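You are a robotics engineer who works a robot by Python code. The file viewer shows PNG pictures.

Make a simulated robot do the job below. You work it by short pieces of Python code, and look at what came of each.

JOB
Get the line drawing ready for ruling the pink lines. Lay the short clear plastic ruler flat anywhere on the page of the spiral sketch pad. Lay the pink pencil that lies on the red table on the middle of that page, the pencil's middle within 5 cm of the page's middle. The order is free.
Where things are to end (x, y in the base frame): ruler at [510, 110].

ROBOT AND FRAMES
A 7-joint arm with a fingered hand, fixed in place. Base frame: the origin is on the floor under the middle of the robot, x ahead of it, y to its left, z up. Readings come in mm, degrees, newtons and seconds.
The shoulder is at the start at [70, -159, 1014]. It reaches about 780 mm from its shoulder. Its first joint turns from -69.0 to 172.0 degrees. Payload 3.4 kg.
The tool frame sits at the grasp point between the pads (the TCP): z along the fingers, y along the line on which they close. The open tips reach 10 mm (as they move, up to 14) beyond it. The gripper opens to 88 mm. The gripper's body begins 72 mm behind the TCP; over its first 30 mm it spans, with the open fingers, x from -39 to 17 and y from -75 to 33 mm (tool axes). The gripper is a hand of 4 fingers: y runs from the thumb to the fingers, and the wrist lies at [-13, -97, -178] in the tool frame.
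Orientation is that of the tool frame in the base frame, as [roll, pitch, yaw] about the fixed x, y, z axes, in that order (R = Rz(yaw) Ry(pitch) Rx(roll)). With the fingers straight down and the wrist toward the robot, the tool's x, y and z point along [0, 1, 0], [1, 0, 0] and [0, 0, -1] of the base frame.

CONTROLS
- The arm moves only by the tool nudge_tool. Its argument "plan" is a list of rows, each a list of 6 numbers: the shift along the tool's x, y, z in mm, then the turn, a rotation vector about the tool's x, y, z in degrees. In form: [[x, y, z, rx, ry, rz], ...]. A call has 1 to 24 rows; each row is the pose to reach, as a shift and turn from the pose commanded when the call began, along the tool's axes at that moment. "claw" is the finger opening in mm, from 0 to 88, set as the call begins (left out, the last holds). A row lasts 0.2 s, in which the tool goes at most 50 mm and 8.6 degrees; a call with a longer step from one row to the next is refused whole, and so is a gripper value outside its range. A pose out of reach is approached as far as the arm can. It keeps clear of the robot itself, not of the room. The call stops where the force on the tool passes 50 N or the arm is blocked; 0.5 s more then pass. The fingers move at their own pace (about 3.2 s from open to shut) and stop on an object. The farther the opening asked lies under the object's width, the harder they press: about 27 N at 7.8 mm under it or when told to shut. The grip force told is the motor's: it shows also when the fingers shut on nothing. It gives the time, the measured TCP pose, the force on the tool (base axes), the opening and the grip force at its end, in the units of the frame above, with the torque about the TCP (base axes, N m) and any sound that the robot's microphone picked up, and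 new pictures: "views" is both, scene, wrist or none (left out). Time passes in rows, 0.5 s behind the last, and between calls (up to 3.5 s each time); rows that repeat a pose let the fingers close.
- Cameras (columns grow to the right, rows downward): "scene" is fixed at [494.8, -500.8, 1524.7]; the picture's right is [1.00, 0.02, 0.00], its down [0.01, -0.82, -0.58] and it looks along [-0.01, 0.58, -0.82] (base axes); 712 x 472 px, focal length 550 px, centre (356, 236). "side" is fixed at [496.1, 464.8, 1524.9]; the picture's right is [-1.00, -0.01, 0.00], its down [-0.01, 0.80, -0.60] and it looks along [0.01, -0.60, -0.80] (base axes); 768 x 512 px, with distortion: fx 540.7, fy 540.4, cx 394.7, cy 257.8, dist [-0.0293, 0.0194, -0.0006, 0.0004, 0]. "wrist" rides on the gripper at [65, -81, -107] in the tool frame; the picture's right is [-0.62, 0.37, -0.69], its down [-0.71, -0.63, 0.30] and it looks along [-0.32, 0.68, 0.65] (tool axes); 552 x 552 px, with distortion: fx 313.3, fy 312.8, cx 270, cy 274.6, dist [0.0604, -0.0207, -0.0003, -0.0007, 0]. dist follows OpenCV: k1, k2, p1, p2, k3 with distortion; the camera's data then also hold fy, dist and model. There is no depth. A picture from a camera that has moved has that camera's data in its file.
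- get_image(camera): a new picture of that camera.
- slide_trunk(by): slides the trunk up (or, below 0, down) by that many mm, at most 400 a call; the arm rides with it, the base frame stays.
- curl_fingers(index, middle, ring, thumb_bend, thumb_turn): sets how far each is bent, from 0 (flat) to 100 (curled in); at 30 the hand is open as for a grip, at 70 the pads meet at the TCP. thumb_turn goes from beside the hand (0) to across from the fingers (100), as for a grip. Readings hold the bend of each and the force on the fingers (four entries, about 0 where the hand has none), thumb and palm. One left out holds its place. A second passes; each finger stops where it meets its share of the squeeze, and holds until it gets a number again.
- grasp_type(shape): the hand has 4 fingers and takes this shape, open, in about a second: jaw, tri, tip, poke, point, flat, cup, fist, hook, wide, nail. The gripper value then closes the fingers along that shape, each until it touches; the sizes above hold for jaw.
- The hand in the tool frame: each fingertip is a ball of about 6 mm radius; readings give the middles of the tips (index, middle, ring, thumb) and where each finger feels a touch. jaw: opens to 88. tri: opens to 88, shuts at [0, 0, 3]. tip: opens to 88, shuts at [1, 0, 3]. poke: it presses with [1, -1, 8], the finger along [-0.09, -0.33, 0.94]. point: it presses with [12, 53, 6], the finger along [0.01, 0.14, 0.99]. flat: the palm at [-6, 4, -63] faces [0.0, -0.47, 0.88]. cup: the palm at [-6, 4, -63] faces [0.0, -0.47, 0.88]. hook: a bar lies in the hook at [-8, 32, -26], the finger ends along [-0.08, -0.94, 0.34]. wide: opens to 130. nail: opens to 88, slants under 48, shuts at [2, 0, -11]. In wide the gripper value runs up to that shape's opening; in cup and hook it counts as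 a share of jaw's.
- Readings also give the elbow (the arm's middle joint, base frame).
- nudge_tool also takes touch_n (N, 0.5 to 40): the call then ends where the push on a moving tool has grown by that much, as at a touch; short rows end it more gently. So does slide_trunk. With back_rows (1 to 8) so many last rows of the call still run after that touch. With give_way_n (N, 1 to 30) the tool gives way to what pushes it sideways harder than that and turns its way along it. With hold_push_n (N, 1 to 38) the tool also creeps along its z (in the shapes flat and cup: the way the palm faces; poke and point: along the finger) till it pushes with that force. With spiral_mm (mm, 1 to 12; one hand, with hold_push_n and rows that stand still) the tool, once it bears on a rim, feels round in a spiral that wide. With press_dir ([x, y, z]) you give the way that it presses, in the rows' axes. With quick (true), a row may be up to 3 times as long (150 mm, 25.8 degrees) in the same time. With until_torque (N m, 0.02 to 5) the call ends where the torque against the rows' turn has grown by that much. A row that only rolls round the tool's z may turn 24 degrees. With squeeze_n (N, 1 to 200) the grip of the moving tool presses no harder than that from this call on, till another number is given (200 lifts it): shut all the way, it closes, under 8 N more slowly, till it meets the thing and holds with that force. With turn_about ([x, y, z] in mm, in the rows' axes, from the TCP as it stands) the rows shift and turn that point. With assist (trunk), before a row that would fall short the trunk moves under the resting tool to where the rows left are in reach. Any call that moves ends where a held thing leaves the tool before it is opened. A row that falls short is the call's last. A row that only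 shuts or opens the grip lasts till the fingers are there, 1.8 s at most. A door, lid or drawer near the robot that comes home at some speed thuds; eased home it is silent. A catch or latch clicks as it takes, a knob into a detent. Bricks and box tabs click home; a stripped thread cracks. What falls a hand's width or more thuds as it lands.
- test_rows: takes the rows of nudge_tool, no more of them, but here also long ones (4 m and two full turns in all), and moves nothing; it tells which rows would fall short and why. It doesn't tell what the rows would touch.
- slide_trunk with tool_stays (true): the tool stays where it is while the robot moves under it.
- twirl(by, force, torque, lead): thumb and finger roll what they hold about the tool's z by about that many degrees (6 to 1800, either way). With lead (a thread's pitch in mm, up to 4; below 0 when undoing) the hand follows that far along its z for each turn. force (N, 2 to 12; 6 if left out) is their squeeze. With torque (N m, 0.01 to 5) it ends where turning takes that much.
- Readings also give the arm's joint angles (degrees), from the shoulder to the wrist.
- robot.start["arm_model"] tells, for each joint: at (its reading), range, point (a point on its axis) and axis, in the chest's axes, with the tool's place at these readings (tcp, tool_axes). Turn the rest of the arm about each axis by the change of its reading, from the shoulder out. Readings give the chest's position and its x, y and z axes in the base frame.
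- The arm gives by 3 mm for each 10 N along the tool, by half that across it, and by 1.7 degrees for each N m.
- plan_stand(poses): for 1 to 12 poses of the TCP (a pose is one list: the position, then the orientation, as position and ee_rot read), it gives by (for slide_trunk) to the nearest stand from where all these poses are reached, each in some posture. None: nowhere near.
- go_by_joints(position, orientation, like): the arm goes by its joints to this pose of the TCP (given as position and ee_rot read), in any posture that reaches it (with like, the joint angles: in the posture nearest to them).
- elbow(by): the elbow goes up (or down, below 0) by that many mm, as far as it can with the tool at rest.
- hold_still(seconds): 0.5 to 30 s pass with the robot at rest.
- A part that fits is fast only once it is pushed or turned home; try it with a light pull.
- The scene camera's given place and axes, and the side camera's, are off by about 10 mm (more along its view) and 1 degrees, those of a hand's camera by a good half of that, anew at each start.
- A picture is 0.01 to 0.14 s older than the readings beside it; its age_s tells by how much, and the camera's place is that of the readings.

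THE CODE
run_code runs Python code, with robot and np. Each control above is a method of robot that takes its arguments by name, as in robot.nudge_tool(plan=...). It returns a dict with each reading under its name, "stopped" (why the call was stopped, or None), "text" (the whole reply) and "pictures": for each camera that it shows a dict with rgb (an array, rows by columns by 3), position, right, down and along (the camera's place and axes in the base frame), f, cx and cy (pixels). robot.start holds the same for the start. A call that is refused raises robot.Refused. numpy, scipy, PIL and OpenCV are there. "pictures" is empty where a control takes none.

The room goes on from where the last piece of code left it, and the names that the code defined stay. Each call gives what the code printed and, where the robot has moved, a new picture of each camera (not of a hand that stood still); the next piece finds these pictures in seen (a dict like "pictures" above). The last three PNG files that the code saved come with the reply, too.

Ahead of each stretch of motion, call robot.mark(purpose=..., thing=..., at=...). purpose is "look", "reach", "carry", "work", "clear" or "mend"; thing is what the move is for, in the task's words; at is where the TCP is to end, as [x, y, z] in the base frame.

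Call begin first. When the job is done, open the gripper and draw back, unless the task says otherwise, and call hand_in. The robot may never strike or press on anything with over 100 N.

Request:
begin()

```text
The code runs in /workdir/runs/start0.
t: 0.0
position: [419.4, 180.1, 1022.9]
ee_rot: [-179.9, 0.0, 90.0]
wrist_force: [-1.0, -0.1, 0.6]
moment: [-0.02, -0.02, -0.01]
grip_width: 87.7
grasp_force: 0.1
shape: jaw
bend: [30.0, 30.0, 30.0, 30.0, 97.0]
finger forces: [0.0, 0.1, 0.0, 0.0, 0.0, 0.1]
fingertips: [[5.3, 48.9, 1.5], [-8.8, 50.2, 2.7], [-23.6, 49.2, -0.4], [0.2, -50.2, 0.8]]
joint angles: [133.0, -1.7, 83.6, 87.1, 96.4, 83.8, -91.8]
elbow: [272.6, -120.7, 1200.5]
trunk travel left (down, up): [-636.0, 204.0]
chest position: [1.7, 0.4, 1013.1]
chest axes: [[1.0, -0.0002, -0.0005], [0.0002, 1.0, 0.0002], [0.0005, -0.0002, 1.0]]
at 0 s; pictures: scene, wrist, side
```

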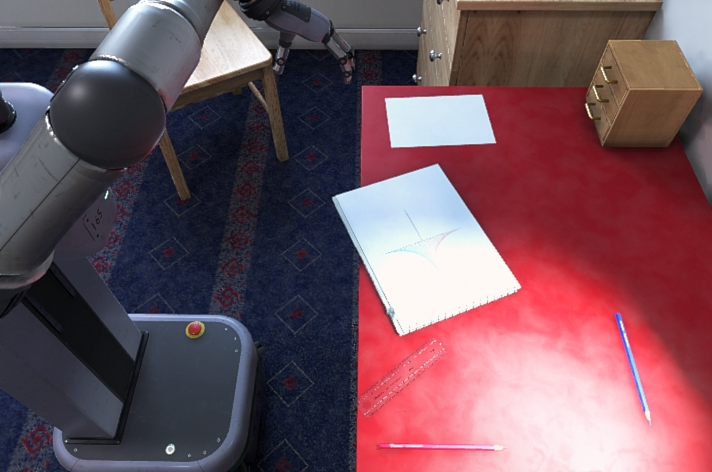

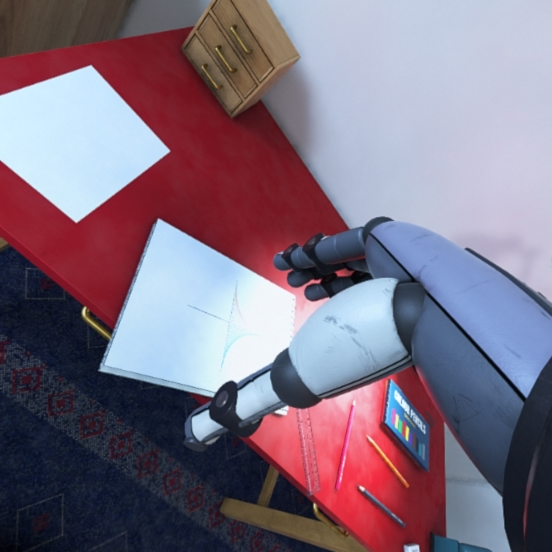

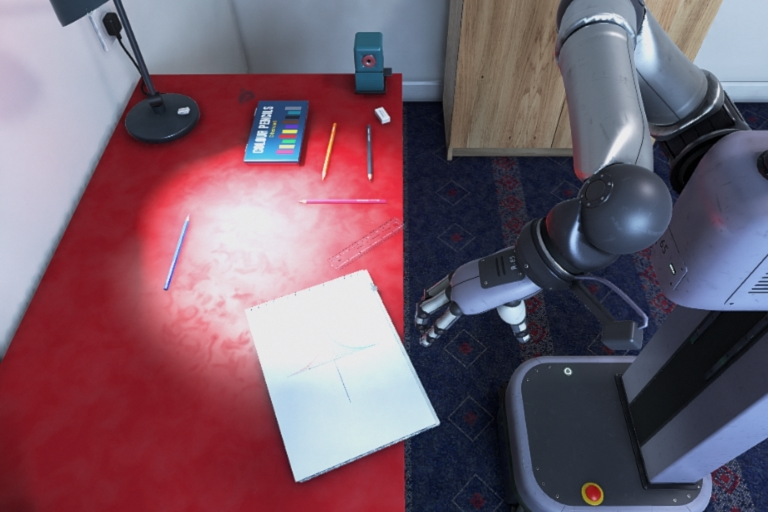

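```python
import cv2, json
from PIL import Image
S=robot.start
print(S.keys())
for k,v in S.items():
    if k not in('pictures','text'): print(k,v)
for c,p in S['pictures'].items():
    print(c,{k:v for k,v in p.items() if k!='rgb'})
def crop(p,box,s,name):
    im=Image.fromarray(p['rgb'] if isinstance(p,dict) else p).crop(box)
    im=im.resize((im.width*s,im.height*s),Image.BICUBIC); im.save(name)
P=S['pictures']
crop(P['scene'],(320,300,540,472),5,'a.png')
crop(P['side'],(270,170,430,310),7,'b.png')
crop(P['wrist'],(250,370,450,552),5,'c.png')
```

```text
dict_keys(['stopped', 'text', 't', 'position', 'ee_rot', 'wrist_force', 'moment', 'grip_width', 'grasp_force', 'shape', 'bend', 'finger forces', 'fingertips', 'joint angles', 'elbow', 'trunk travel left (down, up)', 'chest position', 'chest axes', 'pictures', 'arm_model'])
stopped None
t 0.0
position [419.4, 180.1, 1022.9]
ee_rot [-179.9, 0.0, 90.0]
wrist_force [-1.0, -0.1, 0.6]
moment [-0.02, -0.02, -0.01]
grip_width 87.7
grasp_force 0.1
shape jaw
bend [30.0, 30.0, 30.0, 30.0, 97.0]
finger forces [0.0, 0.1, 0.0, 0.0, 0.0, 0.1]
fingertips [[5.3, 48.9, 1.5], [-8.8, 50.2, 2.7], [-23.6, 49.2, -0.4], [0.2, -50.2, 0.8]]
joint angles [133.0, -1.7, 83.6, 87.1, 96.4, 83.8, -91.8]
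elbow [272.6, -120.7, 1200.5]
trunk travel left (down, up) [-636.0, 204.0]
chest position [1.7, 0.4, 1013.1]
chest axes [[1.0, -0.0002, -0.0005], [0.0002, 1.0, 0.0002], [0.0005, -0.0002, 1.0]]
arm_model {'at': [133.04, -1.73, 83.58, 87.13, 96.45, 83.76, -91.8], 'range': [[-66.0, 170.0], [-23.0, 147.0], [-147.0, 147.0], [2.0, 144.0], [-164.0, 164.0], [-115.0, 115.0], [-172.0, 172.0]], 'point': [[69.5, -91.9, 0.3], [69.5, -158.6, 0.3], [130.7, -156.0, 57.6], [275.3, -121.7, 188.4], [304.5, -29.3, 201.6], [322.6, 168.2, 188.1], [355.7, 168.1, 144.1]], 'axis': [[0.0, -1.0, 0.0002], [0.6829, -0.0002, -0.7305], [0.7301, 0.0304, 0.6826], [-0.6811, 0.1119, 0.7236], [0.0909, 0.9935, -0.0681], [-0.7984, 0.0318, -0.6013], [0.6016, -0.0005, -0.7988]], 'slides': [False, False, False, False, False, False, False], 'tcp': [419.4, 180.7, 10.2], 'tool_axes': [[0.0006, 1.0, -0.0001], [1.0, -0.0006, -0.0003], [-0.0003, -0.0001, -1.0]]}
scene {'position': array([ 494.8, -500.8, 1524.7]), 'right': array([0.9999, 0.0171, 0.    ]), 'down': array([ 0.0139, -0.8161, -0.5777]), 'along': array([-0.0099,  0.5776, -0.8163]), 'f': 550.5, 'cx': 356.0, 'cy': 236.0, 'age_s': 0.109}
wrist {'position': array([ 339.2,  244. , 1130.4]), 'right': array([ 0.369 , -0.6208,  0.6917]), 'down': array([-0.6309, -0.7138, -0.3041]), 'along': array([ 0.6825, -0.3242, -0.6551]), 'f': 313.3, 'cx': 270.0, 'cy': 274.6, 'fy': 312.8, 'dist': array([ 0.0604, -0.0207, -0.0003, -0.0007,  0.    ]), 'model': 'radial', 'age_s': 0.029}
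side {'position': array([ 496.1,  464.8, 1524.9]), 'right': array([-1.   , -0.009,  0.   ]), 'down': array([-0.0072,  0.8034, -0.5954]), 'along': array([ 0.0054, -0.5954, -0.8034]), 'f': 540.7, 'cx': 394.7, 'cy': 257.8, 'fy': 540.4, 'dist': array([-0.0293,  0.0194, -0.0006,  0.0004,  0.    ]), 'model': 'radial', 'age_s': 0.106}
at 0 s; pictures: a.png, b.png, c.png
```

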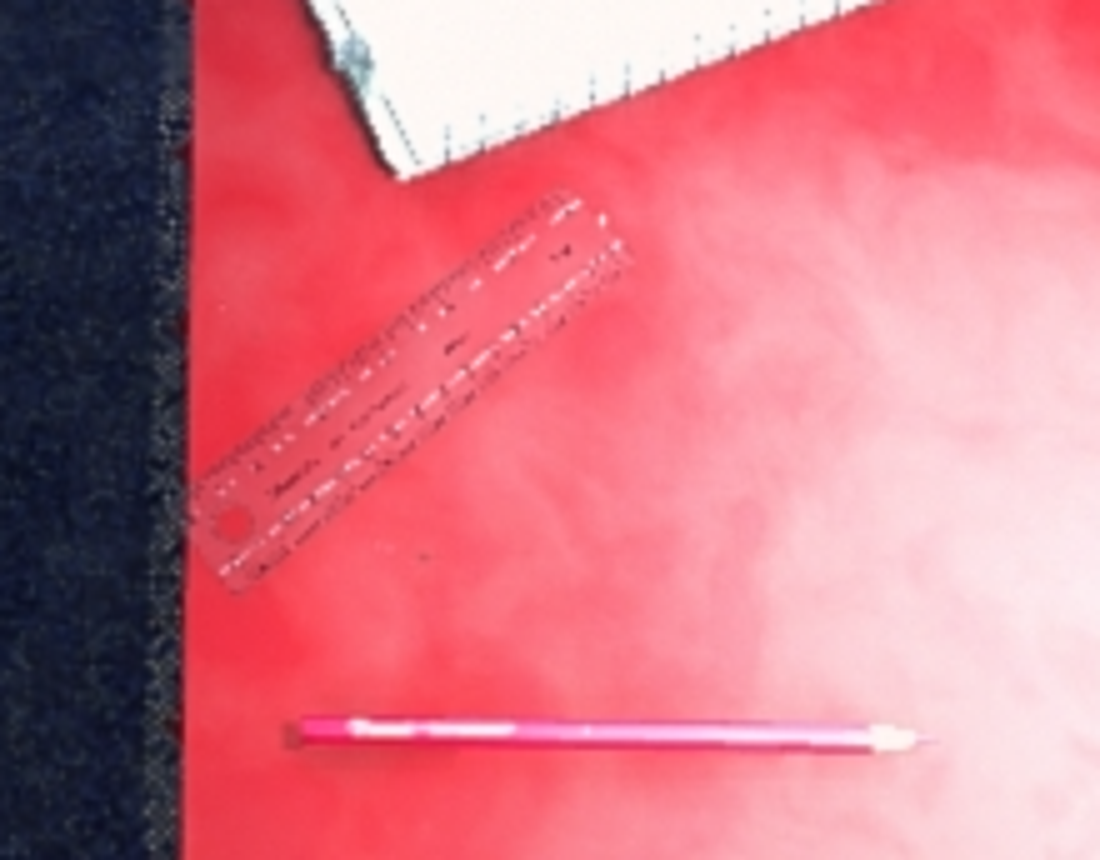

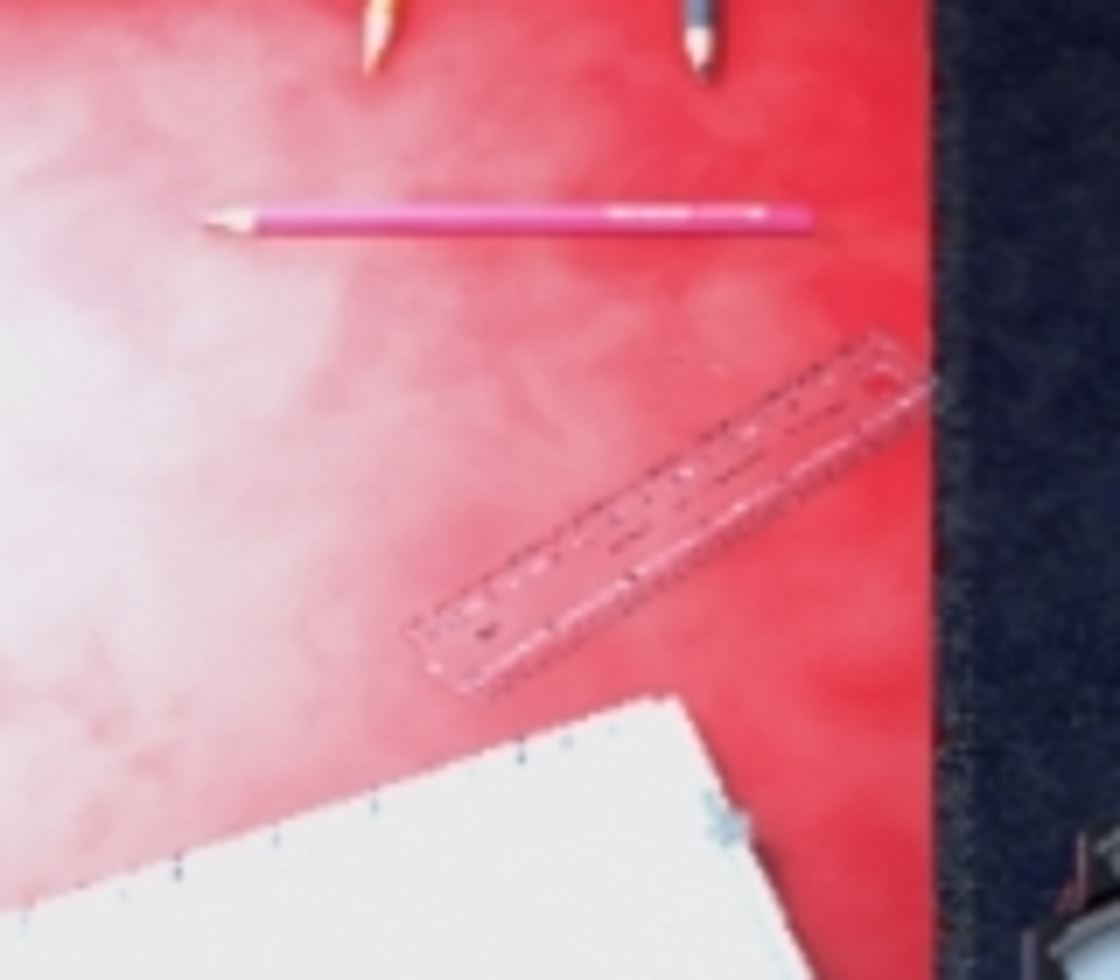

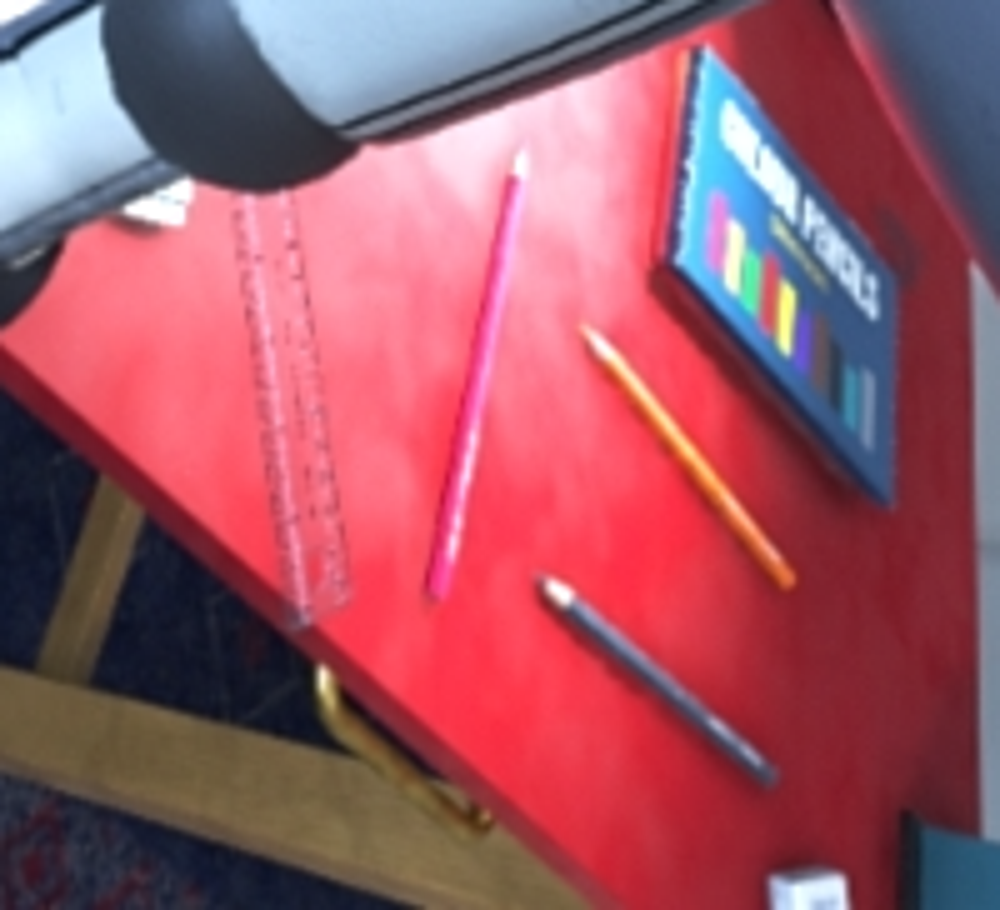

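```python
crop(P['scene'],(320,80,540,345),4,'a.png')
crop(P['side'],(235,260,545,500),4,'b.png')
crop(P['wrist'],(0,50,340,460),3,'c.png')
```

```text
at 0 s; pictures: a.png, b.png, c.png
```

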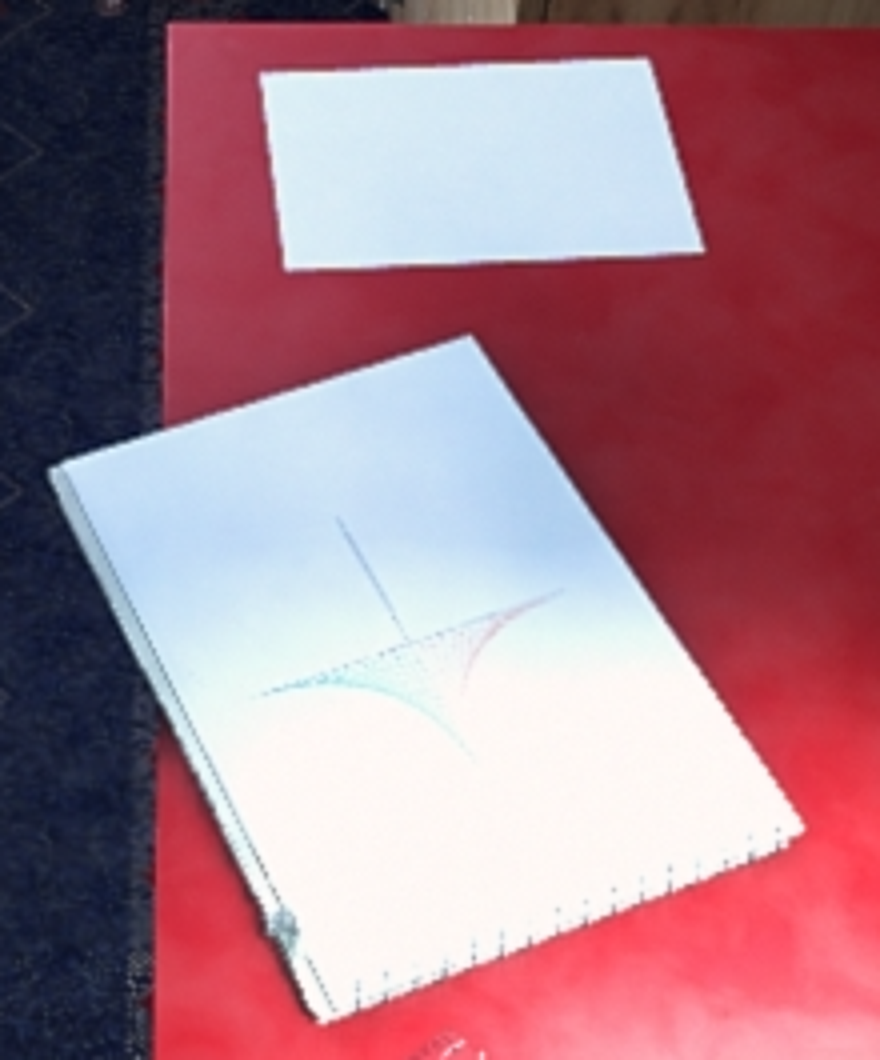

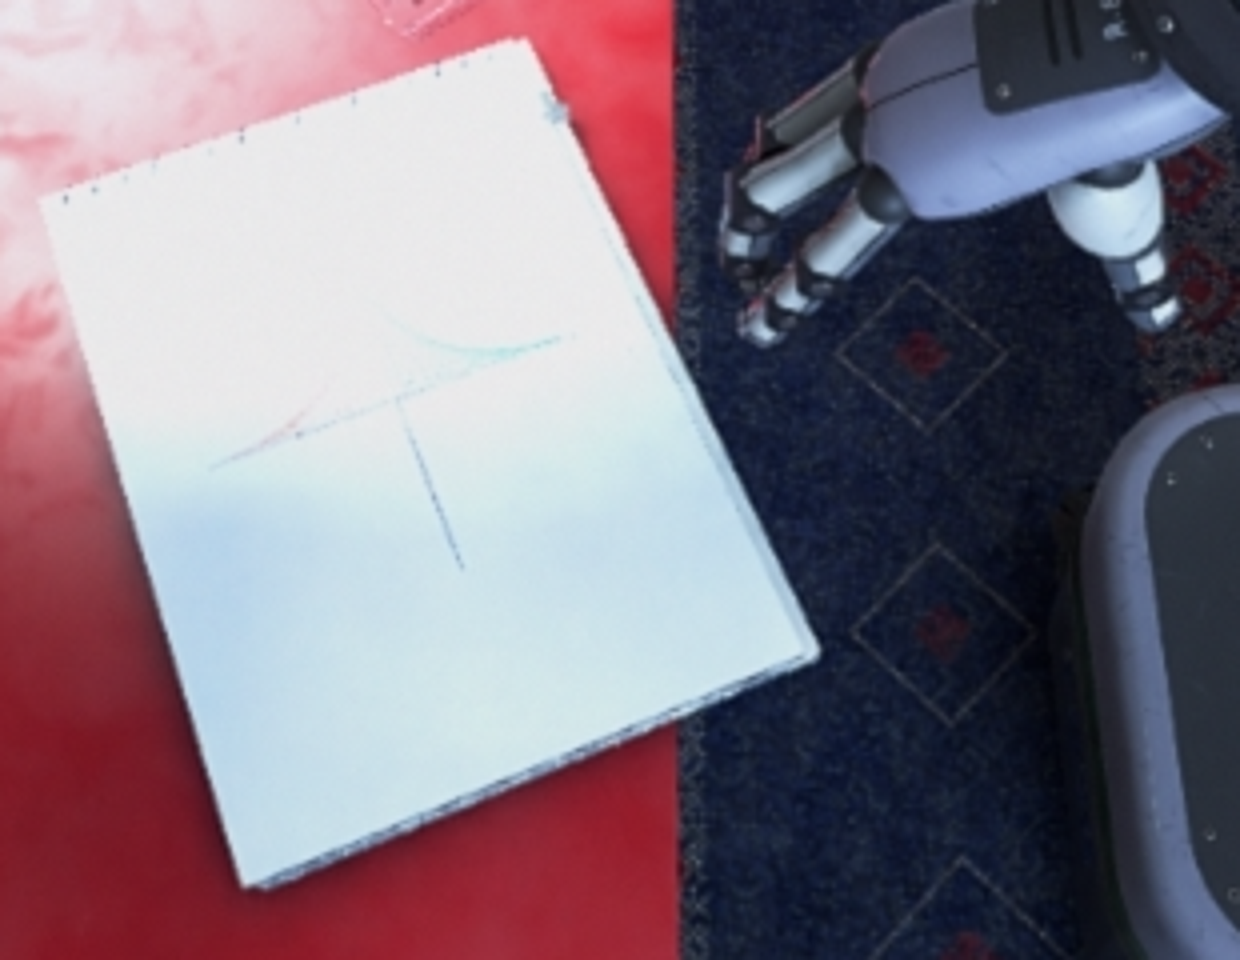

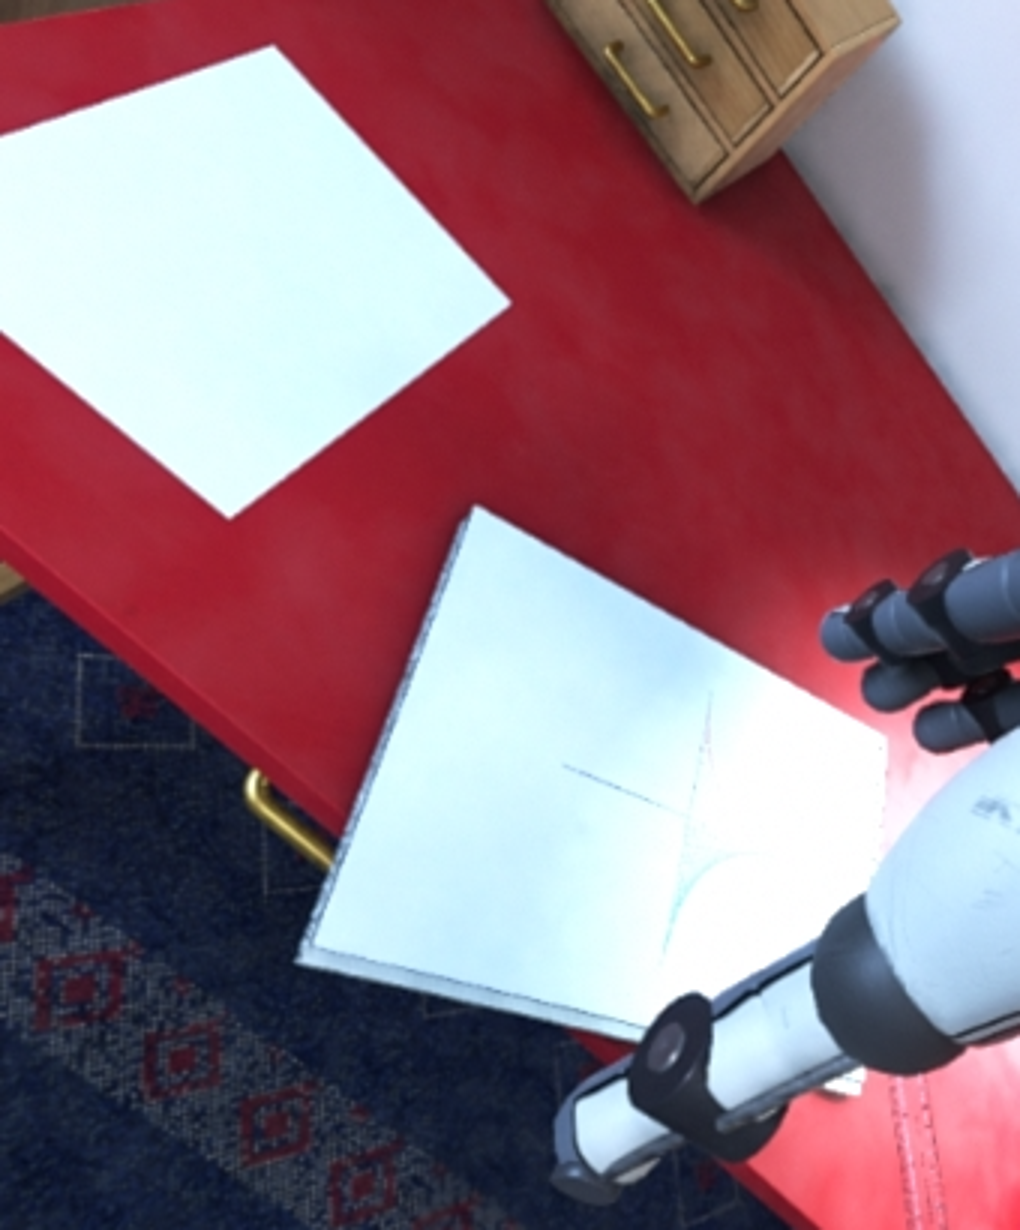

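```python
from scipy.spatial.transform import Rotation as Rot
def Rm(e): return Rot.from_euler('xyz',e,degrees=True).as_matrix()
def cam(p):
    return dict(pos=np.array(p['position'],float),R=np.array([p['right'],p['down'],p['along']],float),K=np.array([[p['f'],0,p['cx']],[0,p.get('fy',p['f']),p['cy']],[0,0,1.]]),dist=np.array(p.get('dist',np.zeros(5)),float))
def proj(c,X):
    X=np.atleast_2d(np.array(X,float)); Y=(X-c['pos'])@c['R'].T
    uv,_=cv2.projectPoints(Y,np.zeros(3),np.zeros(3),c['K'],c['dist']); return uv.reshape(-1,2)
def ray(c,uv):
    n=cv2.undistortPoints(np.array([[uv]],float),c['K'],c['dist']).ravel()
    d=c['R'].T@np.array([n[0],n[1],1]); return d/np.linalg.norm(d)
def onz(c,uv,z):
    d=ray(c,uv); return c['pos']+d*(z-c['pos'][2])/d[2]
def tips(r):
    return np.array(r['position'])+np.array(r['fingertips'])@Rm(r['ee_rot']).T
C0={k:cam(v) for k,v in P.items()}
T0=tips(S);print(T0)
from PIL import ImageDraw
def crop(p,box,s,name,pts=None,lines=None):
    im=Image.fromarray(p['rgb'] if isinstance(p,dict) else p).crop(box)
    im=im.resize((im.width*s,im.height*s),Image.BICUBIC)
    d=ImageDraw.Draw(im)
    if pts is not None:
        for u,v in pts:
            x,y=(u-box[0])*s,(v-box[1])*s
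            d.line([x-6,y,x+6,y],fill=(0,255,0));d.line([x,y-6,x,y+6],fill=(0,255,0))
    if lines is not None:
        for L in lines:
            d.line([((u-box[0])*s,(v-box[1])*s) for u,v in L],fill=(255,255,0))
    im.save(name)
for k in C0: print(k,proj(C0[k],T0))
crop(P['scene'],(255,10,375,100),9,'a.png',proj(C0['scene'],T0))
crop(P['side'],(405,270,545,360),8,'b.png',proj(C0['side'],T0))
crop(P['wrist'],(170,220,400,460),4,'c.png',proj(C0['wrist'],T0))
```

```text
[[ 468.29730753  185.4        1021.31465573]
 [ 469.59521115  171.3        1020.11238863]
 [ 468.6006232   156.5        1023.21412924]
 [ 369.1986802   180.3        1022.1876167 ]]
scene [[345.93381543  52.23037606]
 [346.57036563  58.98771649]
 [345.56795932  63.66974497]
 [278.06594426  53.1787771 ]]
wrist [[285.0229081  263.30630246]
 [298.76364626 279.95871746]
 [316.87515834 297.07831353]
 [200.94893611 443.50266414]]
side [[423.40348783 329.28531943]
 [421.85304008 318.25643936]
 [422.60359288 304.97019274]
 [516.7421186  325.28716887]]
at 0 s; pictures: a.png, b.png, c.png
```

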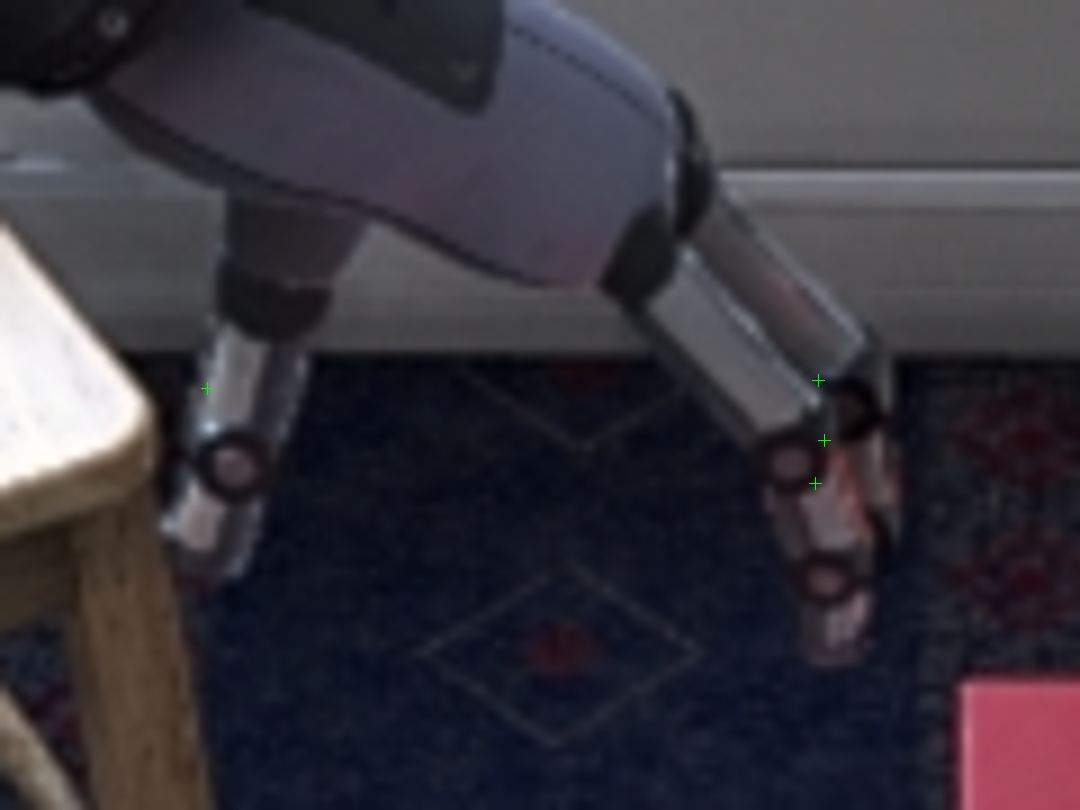

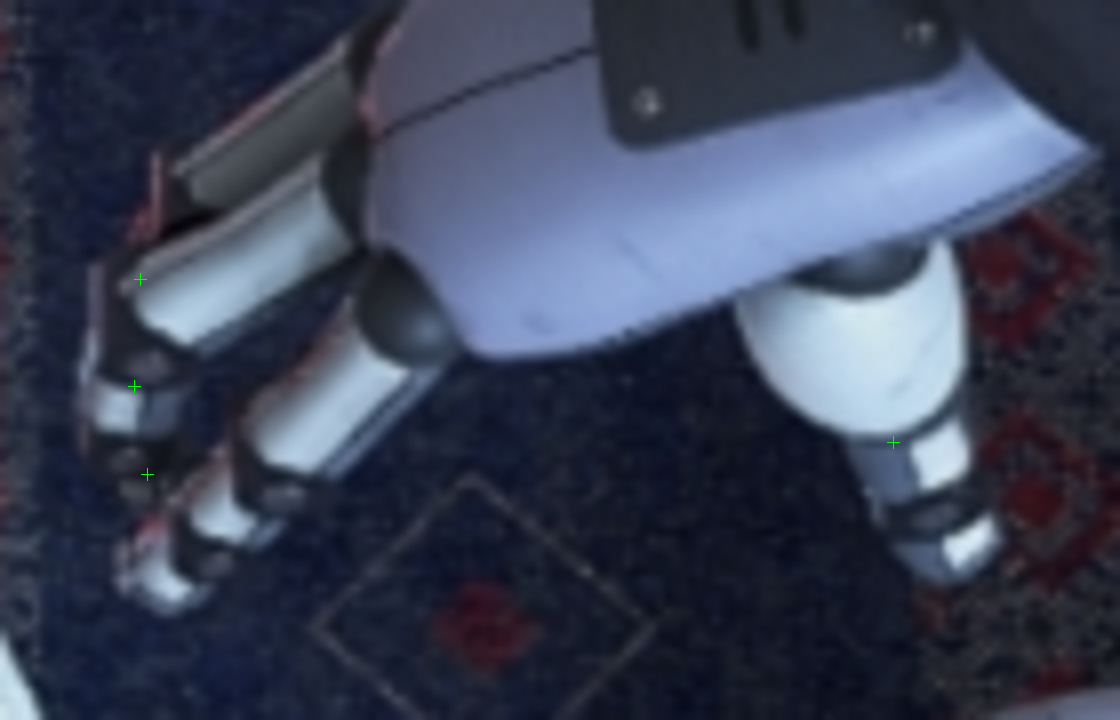

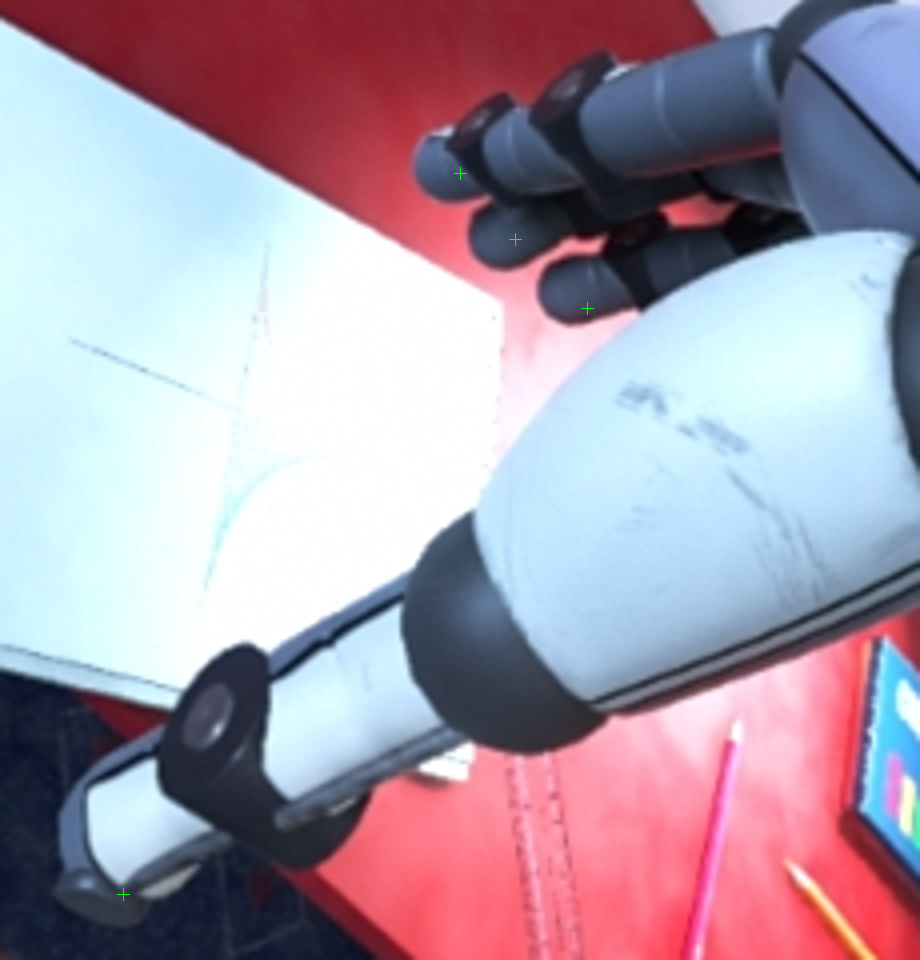

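```python
from scipy.optimize import least_squares
sc4=lambda x,y:(320+x/4,80+y/4); sd4=lambda x,y:(235+x/4,260+y/4); w3=lambda x,y:(x/3,50+y/3)
sc5=lambda x,y:(320+x/5,300+y/5); sd7=lambda x,y:(270+x/7,170+y/7); w5=lambda x,y:(250+x/5,370+y/5)
OBS={ # name: (plane, {view:(uv)}, sigma)
'padA':('pad',{'scene':sc4(471,335),'side':sd4(243,886),'w0':w3(476,505)},.6),
'padB':('pad',{'scene':sc4(804,829),'side':sd4(40,200),'w0':w3(886,738)},.7),
'padC':('pad',{'scene':sc4(62,466),'side':sd4(806,655),'w0':w3(312,945)},.8),
'l1':('pad',{'scene':sc4(337,517),'side':sd4(463,571),'w0':w3(563,765)},.6),
'l0':('pad',{'scene':sc4(409,640),'side':sd4(398,399),'w0':w3(692,817)},.8),
'l2':('pad',{'scene':sc4(565,590),'side':sd4(208,469),'w0':w3(711,690)},1.),
'l3':('pad',{'scene':sc4(254,696),'side':sd4(574,336),'w0':w3(663,965)},1.2),
'penE':('pen',{'scene':sc5(300,730),'side':sd7(815,217),'w0':w5(436,597)},.6),
'penT':('pen',{'scene':sc5(937,741),'side':sd7(195,220),'w0':w5(524,140)},1),
'penS':('pen',{'scene':sc5(872,738),'side':sd7(256,220),'w0':w5(517,178)},.6),
'p1':('tab',{'scene':sc4(705,252),'w0':w3(512,302)},.5),
'p2':('tab',{'scene':sc4(286,270),'w0':w3(230,519)},.5),
'p3':('tab',{'scene':sc4(650,58),'w0':w3(273,45)},.5),
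'hole':('tab',{'scene':sc5(232,523),'side':sd7(881,384)},.5),
'r1':('tab',{'scene':sc5(238,598),'side':sd7(882,332),'w0':w5(352,603)},.8),
'r2':('tab',{'scene':sc5(636,260),'side':sd7(402,632)},.8),
'r3':('tab',{'scene':sc5(562,186),'side':sd7(478,703)},.8),
'oS':('pen',{'side':sd7(378,28),'w0':w5(606,355)},1),
'gS':('pen',{'side':sd7(700,28),'w0':w5(570,602)},1),
}
POSES={'w0':(np.array(S['position']),Rm(S['ee_rot']))}
KNOWN=[('scene',T0[2],(347.8,80.6),1.2),('scene',T0[3],(277.2,71.7),1.5),('side',T0[0],(426,341.9),1.5),('side',T0[3],(523.1,338.1),2),
('w0',T0[0],(170+448/4,220+167/4),2),('w0',T0[1],(170+503/4,220+235/4),2),('w0',T0[2],(170+572/4,220+290/4),2),('w0',T0[3],(170+115/4,220+860/4),6)]
p0,R0=POSES['w0']
WT=dict(C0['wrist']); WT['pos']=R0.T@(C0['wrist']['pos']-p0); WT['R']=C0['wrist']['R']@R0
def adj(c,d):
    c=dict(c); c['pos']=c['pos']+d[:3]@c['R']; c['R']=Rot.from_rotvec(d[3:],degrees=True).as_matrix()@c['R']; return c
def wcam(wt,p,R):
    c=dict(wt); c['pos']=np.array(p)+R@wt['pos']; c['R']=wt['R']@R.T; return c
def tri(cs,uvs):
    A=np.zeros((3,3));b=np.zeros(3)
    for c,uv in zip(cs,uvs):
        d=ray(c,uv);M=np.eye(3)-np.outer(d,d);A+=M;b+=M@c['pos']
    return np.linalg.solve(A,b)
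def cams(x):
    wt=adj(WT,x[12:18])
    C={'scene':adj(C0['scene'],x[:6]),'side':adj(C0['side'],x[6:12]),'wt':wt}
    for k,(p,R) in POSES.items(): C[k]=wcam(wt,p,R)
    return C
ZPRI={}
def BA(verbose=True):
    names=list(OBS)
    C=cams(np.zeros(18))
    X=np.array([tri([C[v] for v in OBS[n][1]],list(OBS[n][1].values())) for n in names])
    x0=np.r_[np.zeros(18),750,760,X.ravel()]
    def res(x):
        C=cams(x);r=[x[:6]/[8,8,14,1,1,1],x[6:12]/[8,8,14,1,1,1],x[12:18]/[4,4,6,.6,.6,.6]]
        for k,(z,s) in ZPRI.items(): r.append([(x[18 if k=='tab' else 19]-z)/s])
        X=x[20:].reshape(-1,3)
        for n,Xi in zip(names,X):
            pl,o,s=OBS[n]
            for v,uv in o.items(): r.append((proj(C[v],Xi)[0]-uv)/s)
            if pl: r.append([(Xi[2]-{'tab':x[18]+.5,'pen':x[18]+3.7,'pad':x[19]}[pl])/.7])
        for v,Xk,uv,s in KNOWN: r.append((proj(C[v],Xk)[0]-uv)/s)
        return np.concatenate(r)
    o=least_squares(res,x0,loss='soft_l1')
    cov=np.linalg.inv(o.jac.T@o.jac);sd=np.sqrt(np.diag(cov))
    x=o.x;C=cams(x);X=dict(zip(names,x[20:].reshape(-1,3)))
    if verbose:
        print('cost',o.cost,'cams',x[:18].round(1),'z',x[18:20].round(1),sd[18:20].round(1))
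        for i,n in enumerate(names): print(n,X[n].round(1),sd[20+3*i:23+3*i].round(1),{v:(proj(C[v],X[n])[0]-uv).round(1).tolist() for v,uv in OBS[n][1].items()})
        for v,Xk,uv,s in KNOWN: print(v,(proj(C[v],Xk)[0]-uv).round(1))
    return C,X,x
np.set_printoptions(suppress=True,linewidth=160)
C,X,xx=BA()
```

```text
cost 10.541138063840176 cams [  0.3 -14.6  12.6  -0.9   0.2  -0.4  -1.2  -4.3  17.5  -0.7   0.   -0.5   0.5   1.1  -7.4   0.   -0.3   0.2] z [743.2 753.6] [4.9 4.6]
padA [635.4 253.  753.7] [3.7 2.3 4.6] {'scene': [0.1, 0.1], 'side': [0.0, 0.1], 'w0': [0.0, 0.0]}
padB [749.6 -19.  753.4] [5.4 4.4 4.6] {'scene': [0.0, -0.2], 'side': [0.1, -0.2], 'w0': [0.1, -0.1]}
padC [442.6 172.3 753.4] [1.7 1.6 4.6] {'scene': [0.0, -0.8], 'side': [-0.3, -0.3], 'w0': [-0.1, 0.2]}
l1 [566.8 141.2 753.6] [2.8 2.  4.6] {'scene': [-0.2, 0.0], 'side': [-0.0, -0.0], 'w0': [0.1, -0.1]}
l0 [595.6  71.9 754. ] [3.2 2.8 4.6] {'scene': [0.2, 0.6], 'side': [-0.2, 0.1], 'w0': [-0.8, 0.2]}
l2 [665.3 101.2 753.6] [4.2 2.9 4.6] {'scene': [0.1, -0.1], 'side': [0.1, 0.2], 'w0': [0.2, 0.1]}
l3 [527.7  43.5 753.6] [2.6 3.  4.6] {'scene': [-0.3, 0.1], 'side': [0.1, -0.4], 'w0': [-0.1, -0.5]}
penE [ 519.  -268.9  746.9] [3.6 7.2 5. ] {'scene': [0.2, -0.0], 'side': [-0.0, 0.3], 'w0': [0.1, 0.3]}
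penT [ 691.6 -269.7  746.8] [5.4 7.6 5. ] {'scene': [-0.2, -0.1], 'side': [-0.4, -0.1], 'w0': [0.3, 0.1]}
penS [ 674.1 -269.3  746.8] [5.1 7.5 5. ] {'scene': [-0.1, -0.0], 'side': [-0.2, -0.0], 'w0': [0.1, 0.0]}
p1 [758.1 320.6 743.7] [5.7 3.5 5. ] {'scene': [0.1, -0.1], 'w0': [-0.0, 0.1]}
p2 [549.  306.7 743.7] [2.9 2.6 4.9] {'scene': [0.2, -0.0], 'w0': [-0.1, 0.1]}
p3 [748.1 467.5 743.6] [5.9 5.2 5. ] {'scene': [-0.2, 0.2], 'w0': [0.1, -0.2]}
hole [ 500.3 -211.   743.8] [3.2 6.3 5. ] {'scene': [0.2, 0.1], 'side': [0.2, 0.2]}
r1 [ 500.8 -231.8  743.5] [3.4 6.6 5. ] {'scene': [-0.7, -0.2], 'side': [-0.2, -0.6], 'w0': [0.2, -0.4]}
r2 [ 622.6 -128.7  743.7] [4.1 5.4 5. ] {'scene': [0.1, -0.0], 'side': [0.1, -0.0]}
r3 [ 601.7 -105.   743.9] [3.7 5.1 5. ] {'scene': [0.0, 0.3], 'side': [0.1, 0.5]}
oS [ 645.4 -346.   746.9] [5.3 9.  5. ] {'side': [0.4, -0.4], 'w0': [-0.1, -0.4]}
gS [ 553.  -344.8  746.9] [4.4 8.7 5. ] {'side': [0.0, -0.2], 'w0': [-0.1, -0.0]}
scene [-1.5  0.1]
scene [ 0.8 -1.1]
side [0.3 0.2]
side [-0.5 -1. ]
w0 [0.1 0.1]
w0 [-0.4 -0.8]
w0 [-0.3  1.9]
w0 [ 3.2 -5.5]
at 0 s; pictures: none, as the robot has not moved
```

```python
def Rdown(a): # tool y along heading a (deg)
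    return Rm([180,0,90+a])
def rel(p0,R0,p,R):
    return list(R0.T@(np.array(p,float)-p0))+list(Rot.from_matrix(R0.T@R).as_rotvec(degrees=True))
rc=(X['r1']+X['r3'])/2; d=X['r2']-X['r1']; print(rc,np.degrees(np.arctan2(d[1],d[0])),np.linalg.norm(d),np.linalg.norm(X['r2']-X['r3']))
for name,seq in {'A':[([551,-168,830],-50),([551,-168,745],-50),([551,-168,800],-50),([510,110,800],22),([510,110,755],22),([510,110,820],22),([605,-269,820],90),([605,-269,742],90),([605,-269,810],90),([596,76,810],23),([596,76,752],23)],
 'B':[([551,-168,830],-50),([551,-168,745],-50),([551,-168,800],-50),([510,110,800],22),([510,110,755],22),([510,110,820],22),([605,-269,820],-90),([605,-269,742],-90),([605,-269,810],-90),([596,76,810],23),([596,76,752],23)]}.items():
    r=robot.test_rows(plan=[rel(p0,R0,p,Rdown(a)) for p,a in seq]); print(name,r['text'])
```

```text
[ 551.23781462 -168.44495019  743.65806762] 40.27518941293021 159.60429153356168 31.518763623219403
A would fall short: row 7, 8, 9, 10 (row 7: joint 7 at its end (1 is at the shoulder); short by 242.0 mm and 42.0 degrees; another posture of the arm reaches the last pose; with assist the robot looks for a place from which the rows are in reach)
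fingertips at the last pose, as now bent (base frame): [[640.0, 100.0, 751.0], [646.0, 87.0, 750.0], [652.0, 75.0, 753.0], [551.0, 57.0, 752.0]]
B every row is in reach
fingertips at the last pose, as now bent (base frame): [[640.0, 100.0, 751.0], [646.0, 87.0, 750.0], [652.0, 75.0, 753.0], [551.0, 57.0, 752.0]]
at 0 s; pictures: scene, wrist, side
```

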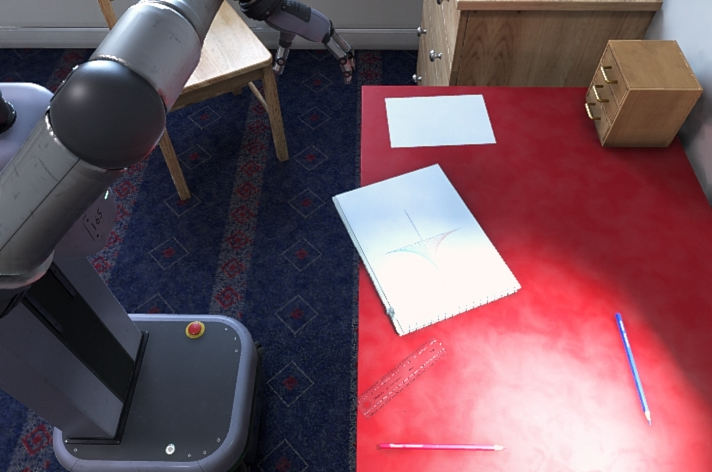

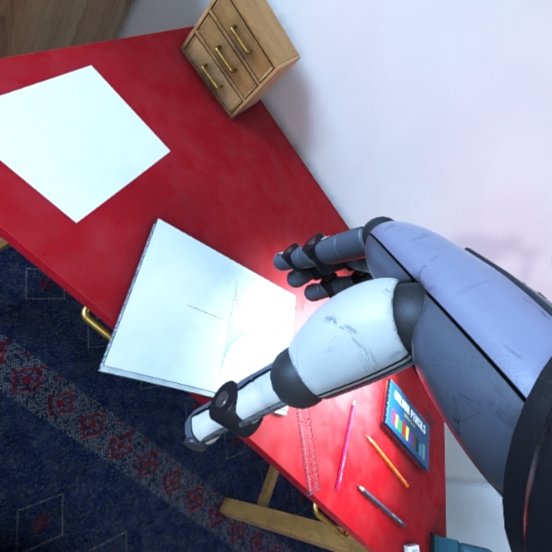

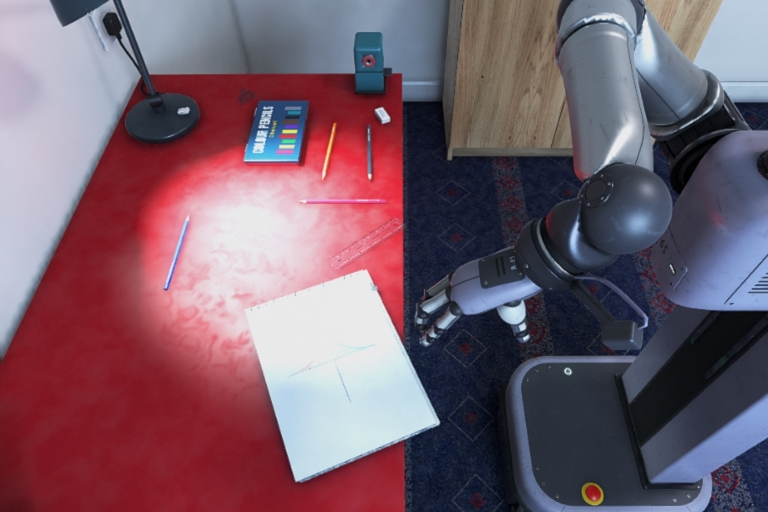

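```python
from scipy.spatial.transform import Slerp
from scipy.interpolate import CubicSpline
LAST=S
def show(r):
    for k in ['stopped','t','position','ee_rot','wrist_force','moment','grip_width','grasp_force','bend','finger forces','fingertips','joint angles','elbow']: print(k,r.get(k))
    extra=[k for k in r if k not in S and k!='pictures']
    for k in extra: print(k,r[k])
    print('tips',tips(r).round(1).tolist())
def bez(cp,t):
    cp=[np.array(c,float) for c in cp]
    while len(cp)>1: cp=[a*(1-t)+b*t for a,b in zip(cp[:-1],cp[1:])]
    return cp[0]
def path_rows(cps,R1,vmax=42,wmax=7.5,rot=(0,1),start=None,nmin=2):
    p=np.array(LAST['position']) if start is None else start[0]; R=Rm(LAST['ee_rot']) if start is None else start[1]
    ts=np.linspace(0,1,400);pts=np.array([bez([p]+list(cps),t) for t in ts])
    s=np.r_[0,np.cumsum(np.linalg.norm(np.diff(pts,axis=0),axis=1))];s/=s[-1]
    sl=Slerp([0,1],Rot.from_matrix([R,R1]))
    for n in range(nmin,25):
        u=(np.arange(n)+.5)/n; v=np.minimum(1,np.minimum(u,1-u)/.22+.1); f=np.cumsum(v)/v.sum()
        rows=[]
        for fi in f:
            q=np.array([np.interp(fi,s,pts[:,k]) for k in range(3)])
            g=np.clip((fi-rot[0])/(rot[1]-rot[0]),0,1)
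            rows.append(rel(p,R,q,sl(g).as_matrix()))
        A=np.diff(np.vstack([np.zeros(6),rows]),axis=0)
        m1,m2=np.linalg.norm(A[:,:3],axis=1).max(),np.linalg.norm(A[:,3:],axis=1).max()
        if m1<=vmax and m2<=wmax: break
    assert m1<50 and m2<8.6,(m1,m2)
    return [[float(a) for a in r] for r in rows]
def go(rows,**k):
    global LAST
    LAST=robot.nudge_tool(plan=rows,**k); show(LAST); return LAST
tgt=[551,-168,795]
robot.mark(purpose='reach',thing='short clear plastic ruler',at=tgt)
LAST=robot.grasp_type(shape='nail'); print(LAST['text'])
rows=path_rows([[540,-140,900],tgt],Rdown(-49.7)); print(len(rows))
r=go(rows,claw=44)
```

```text
t: 0.9
position: [419.4, 180.2, 1023.0]
ee_rot: [-179.9, 0.0, 90.0]
wrist_force: [-0.4, -0.8, 0.1]
moment: [0.02, 0.03, -0.01]
grip_width: 88.3
grasp_force: 0.1
shape: nail
bend: [31.0, 90.0, 92.0, 33.0, 97.0]
finger forces: [0.1, 0.0, 0.1, 0.1, 0.0, 0.0]
fingertips: [[0.4, 49.3, 1.6], [-8.2, -3.2, -36.3], [-20.7, -5.9, -42.2], [0.2, -50.2, 0.8]]
joint angles: [133.0, -1.7, 83.6, 87.1, 96.4, 83.8, -91.8]
elbow: [272.6, -120.7, 1200.5]
trunk travel left (down, up): [-636.0, 204.0]
chest position: [1.7, 0.4, 1013.1]
chest axes: [[1.0, 0.0, -0.0005], [0.0, 1.0, 0.0002], [0.0005, -0.0002, 1.0]]
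13
stopped None
t 5.0
position [552.3, -169.3, 795.4]
ee_rot [-179.9, 0.1, 40.5]
wrist_force [-0.5, 0.4, 1.0]
moment [0.02, 0.03, 0.01]
grip_width 43.6
grasp_force 0.0
bend [57.0, 93.0, 95.0, 38.0, 100.0]
finger forces [0.1, 0.0, 0.1, 0.1, 0.1, 0.1]
fingertips [[1.5, 27.8, -9.7], [-6.3, -2.8, -40.3], [-21.3, -6.6, -46.6], [1.0, -28.3, -10.9]]
joint angles [115.4, 33.6, 49.0, 98.8, 71.8, 75.3, -63.6]
elbow [300.7, -294.8, 1101.9]
joints allow a turn about the tool's z of [110.0, -70.0]
tips [[571.5, -189.5, 805.0], [545.8, -171.3, 835.7], [531.9, -178.1, 842.0], [534.7, -147.1, 806.3]]
at 5 s; pictures: scene, wrist, side
```

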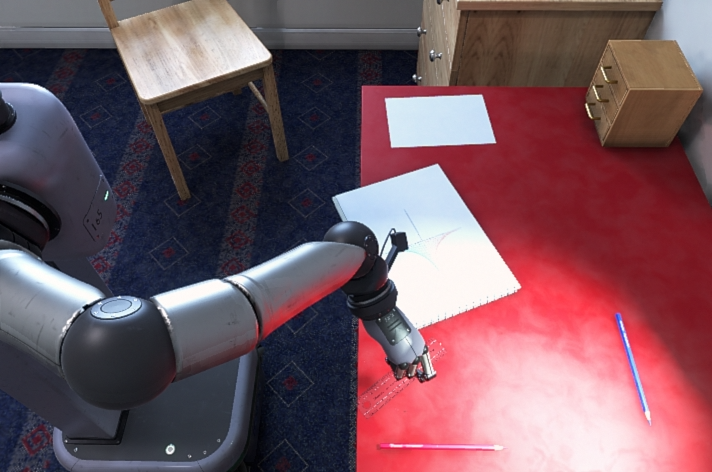

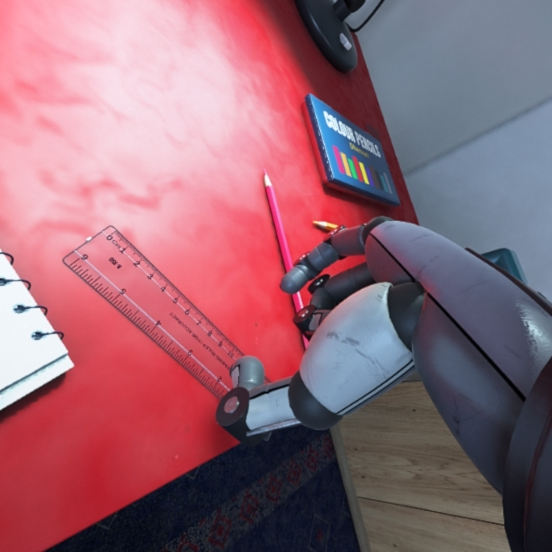

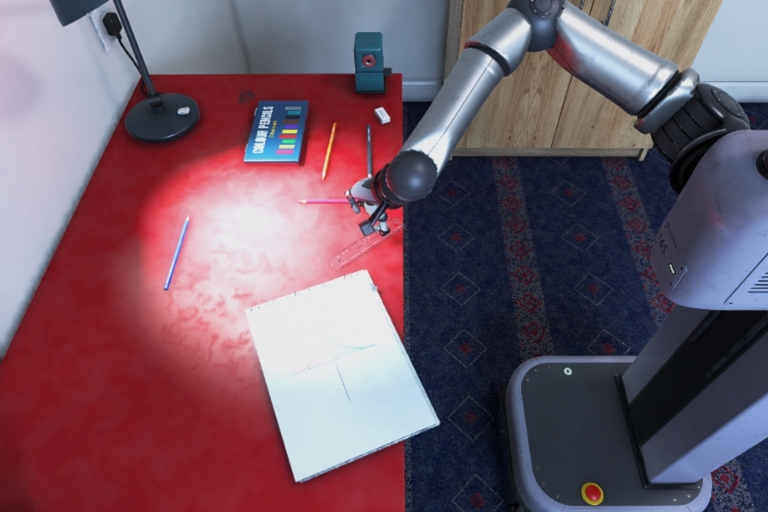

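```python
P1=seen; r1=LAST
print({k:v for k,v in P1['wrist'].items() if k!='rgb'})
def pose_from_w(p):
    c=cam(p); R=c['R'].T@WT['R']; U,_,V=np.linalg.svd(R); R=U@V
    return c['pos']-R@WT['pos'],R
POSES['w1']=pose_from_w(P1['wrist']);print(POSES['w1'][0],Rot.from_matrix(POSES['w1'][1]).as_euler('xyz',degrees=True))
C=cams(xx); T1=tips(r1)
pts=np.array([X[k] for k in ['r1','r2','r3','penT','penS','oS']])
crop(P1['wrist'],(40,200,280,450),5,'a.png',proj(C['w1'],np.vstack([pts,T1])))
crop(P1['wrist'],(240,80,420,320),5,'b.png',proj(C['w1'],np.vstack([pts,T1])))
crop(P1['side'],(230,90,420,280),6,'c.png',proj(C['side'],np.vstack([pts,T1])))
```

```text
{'position': array([549.8, -66. , 903. ]), 'right': array([-0.2301, -0.6836,  0.6926]), 'down': array([-0.9536,  0.0166, -0.3005]), 'along': array([ 0.1939, -0.7297, -0.6557]), 'f': 313.3, 'cx': 270.0, 'cy': 274.6, 'fy': 312.8, 'dist': array([ 0.0604, -0.0207, -0.0003, -0.0007,  0.    ]), 'model': 'radial', 'age_s': 0.025}
[ 552.84203137 -168.49740598  795.49870785] [-179.76449257    0.16822917   40.47301537]
at 5 s; pictures: a.png, b.png, c.png
```

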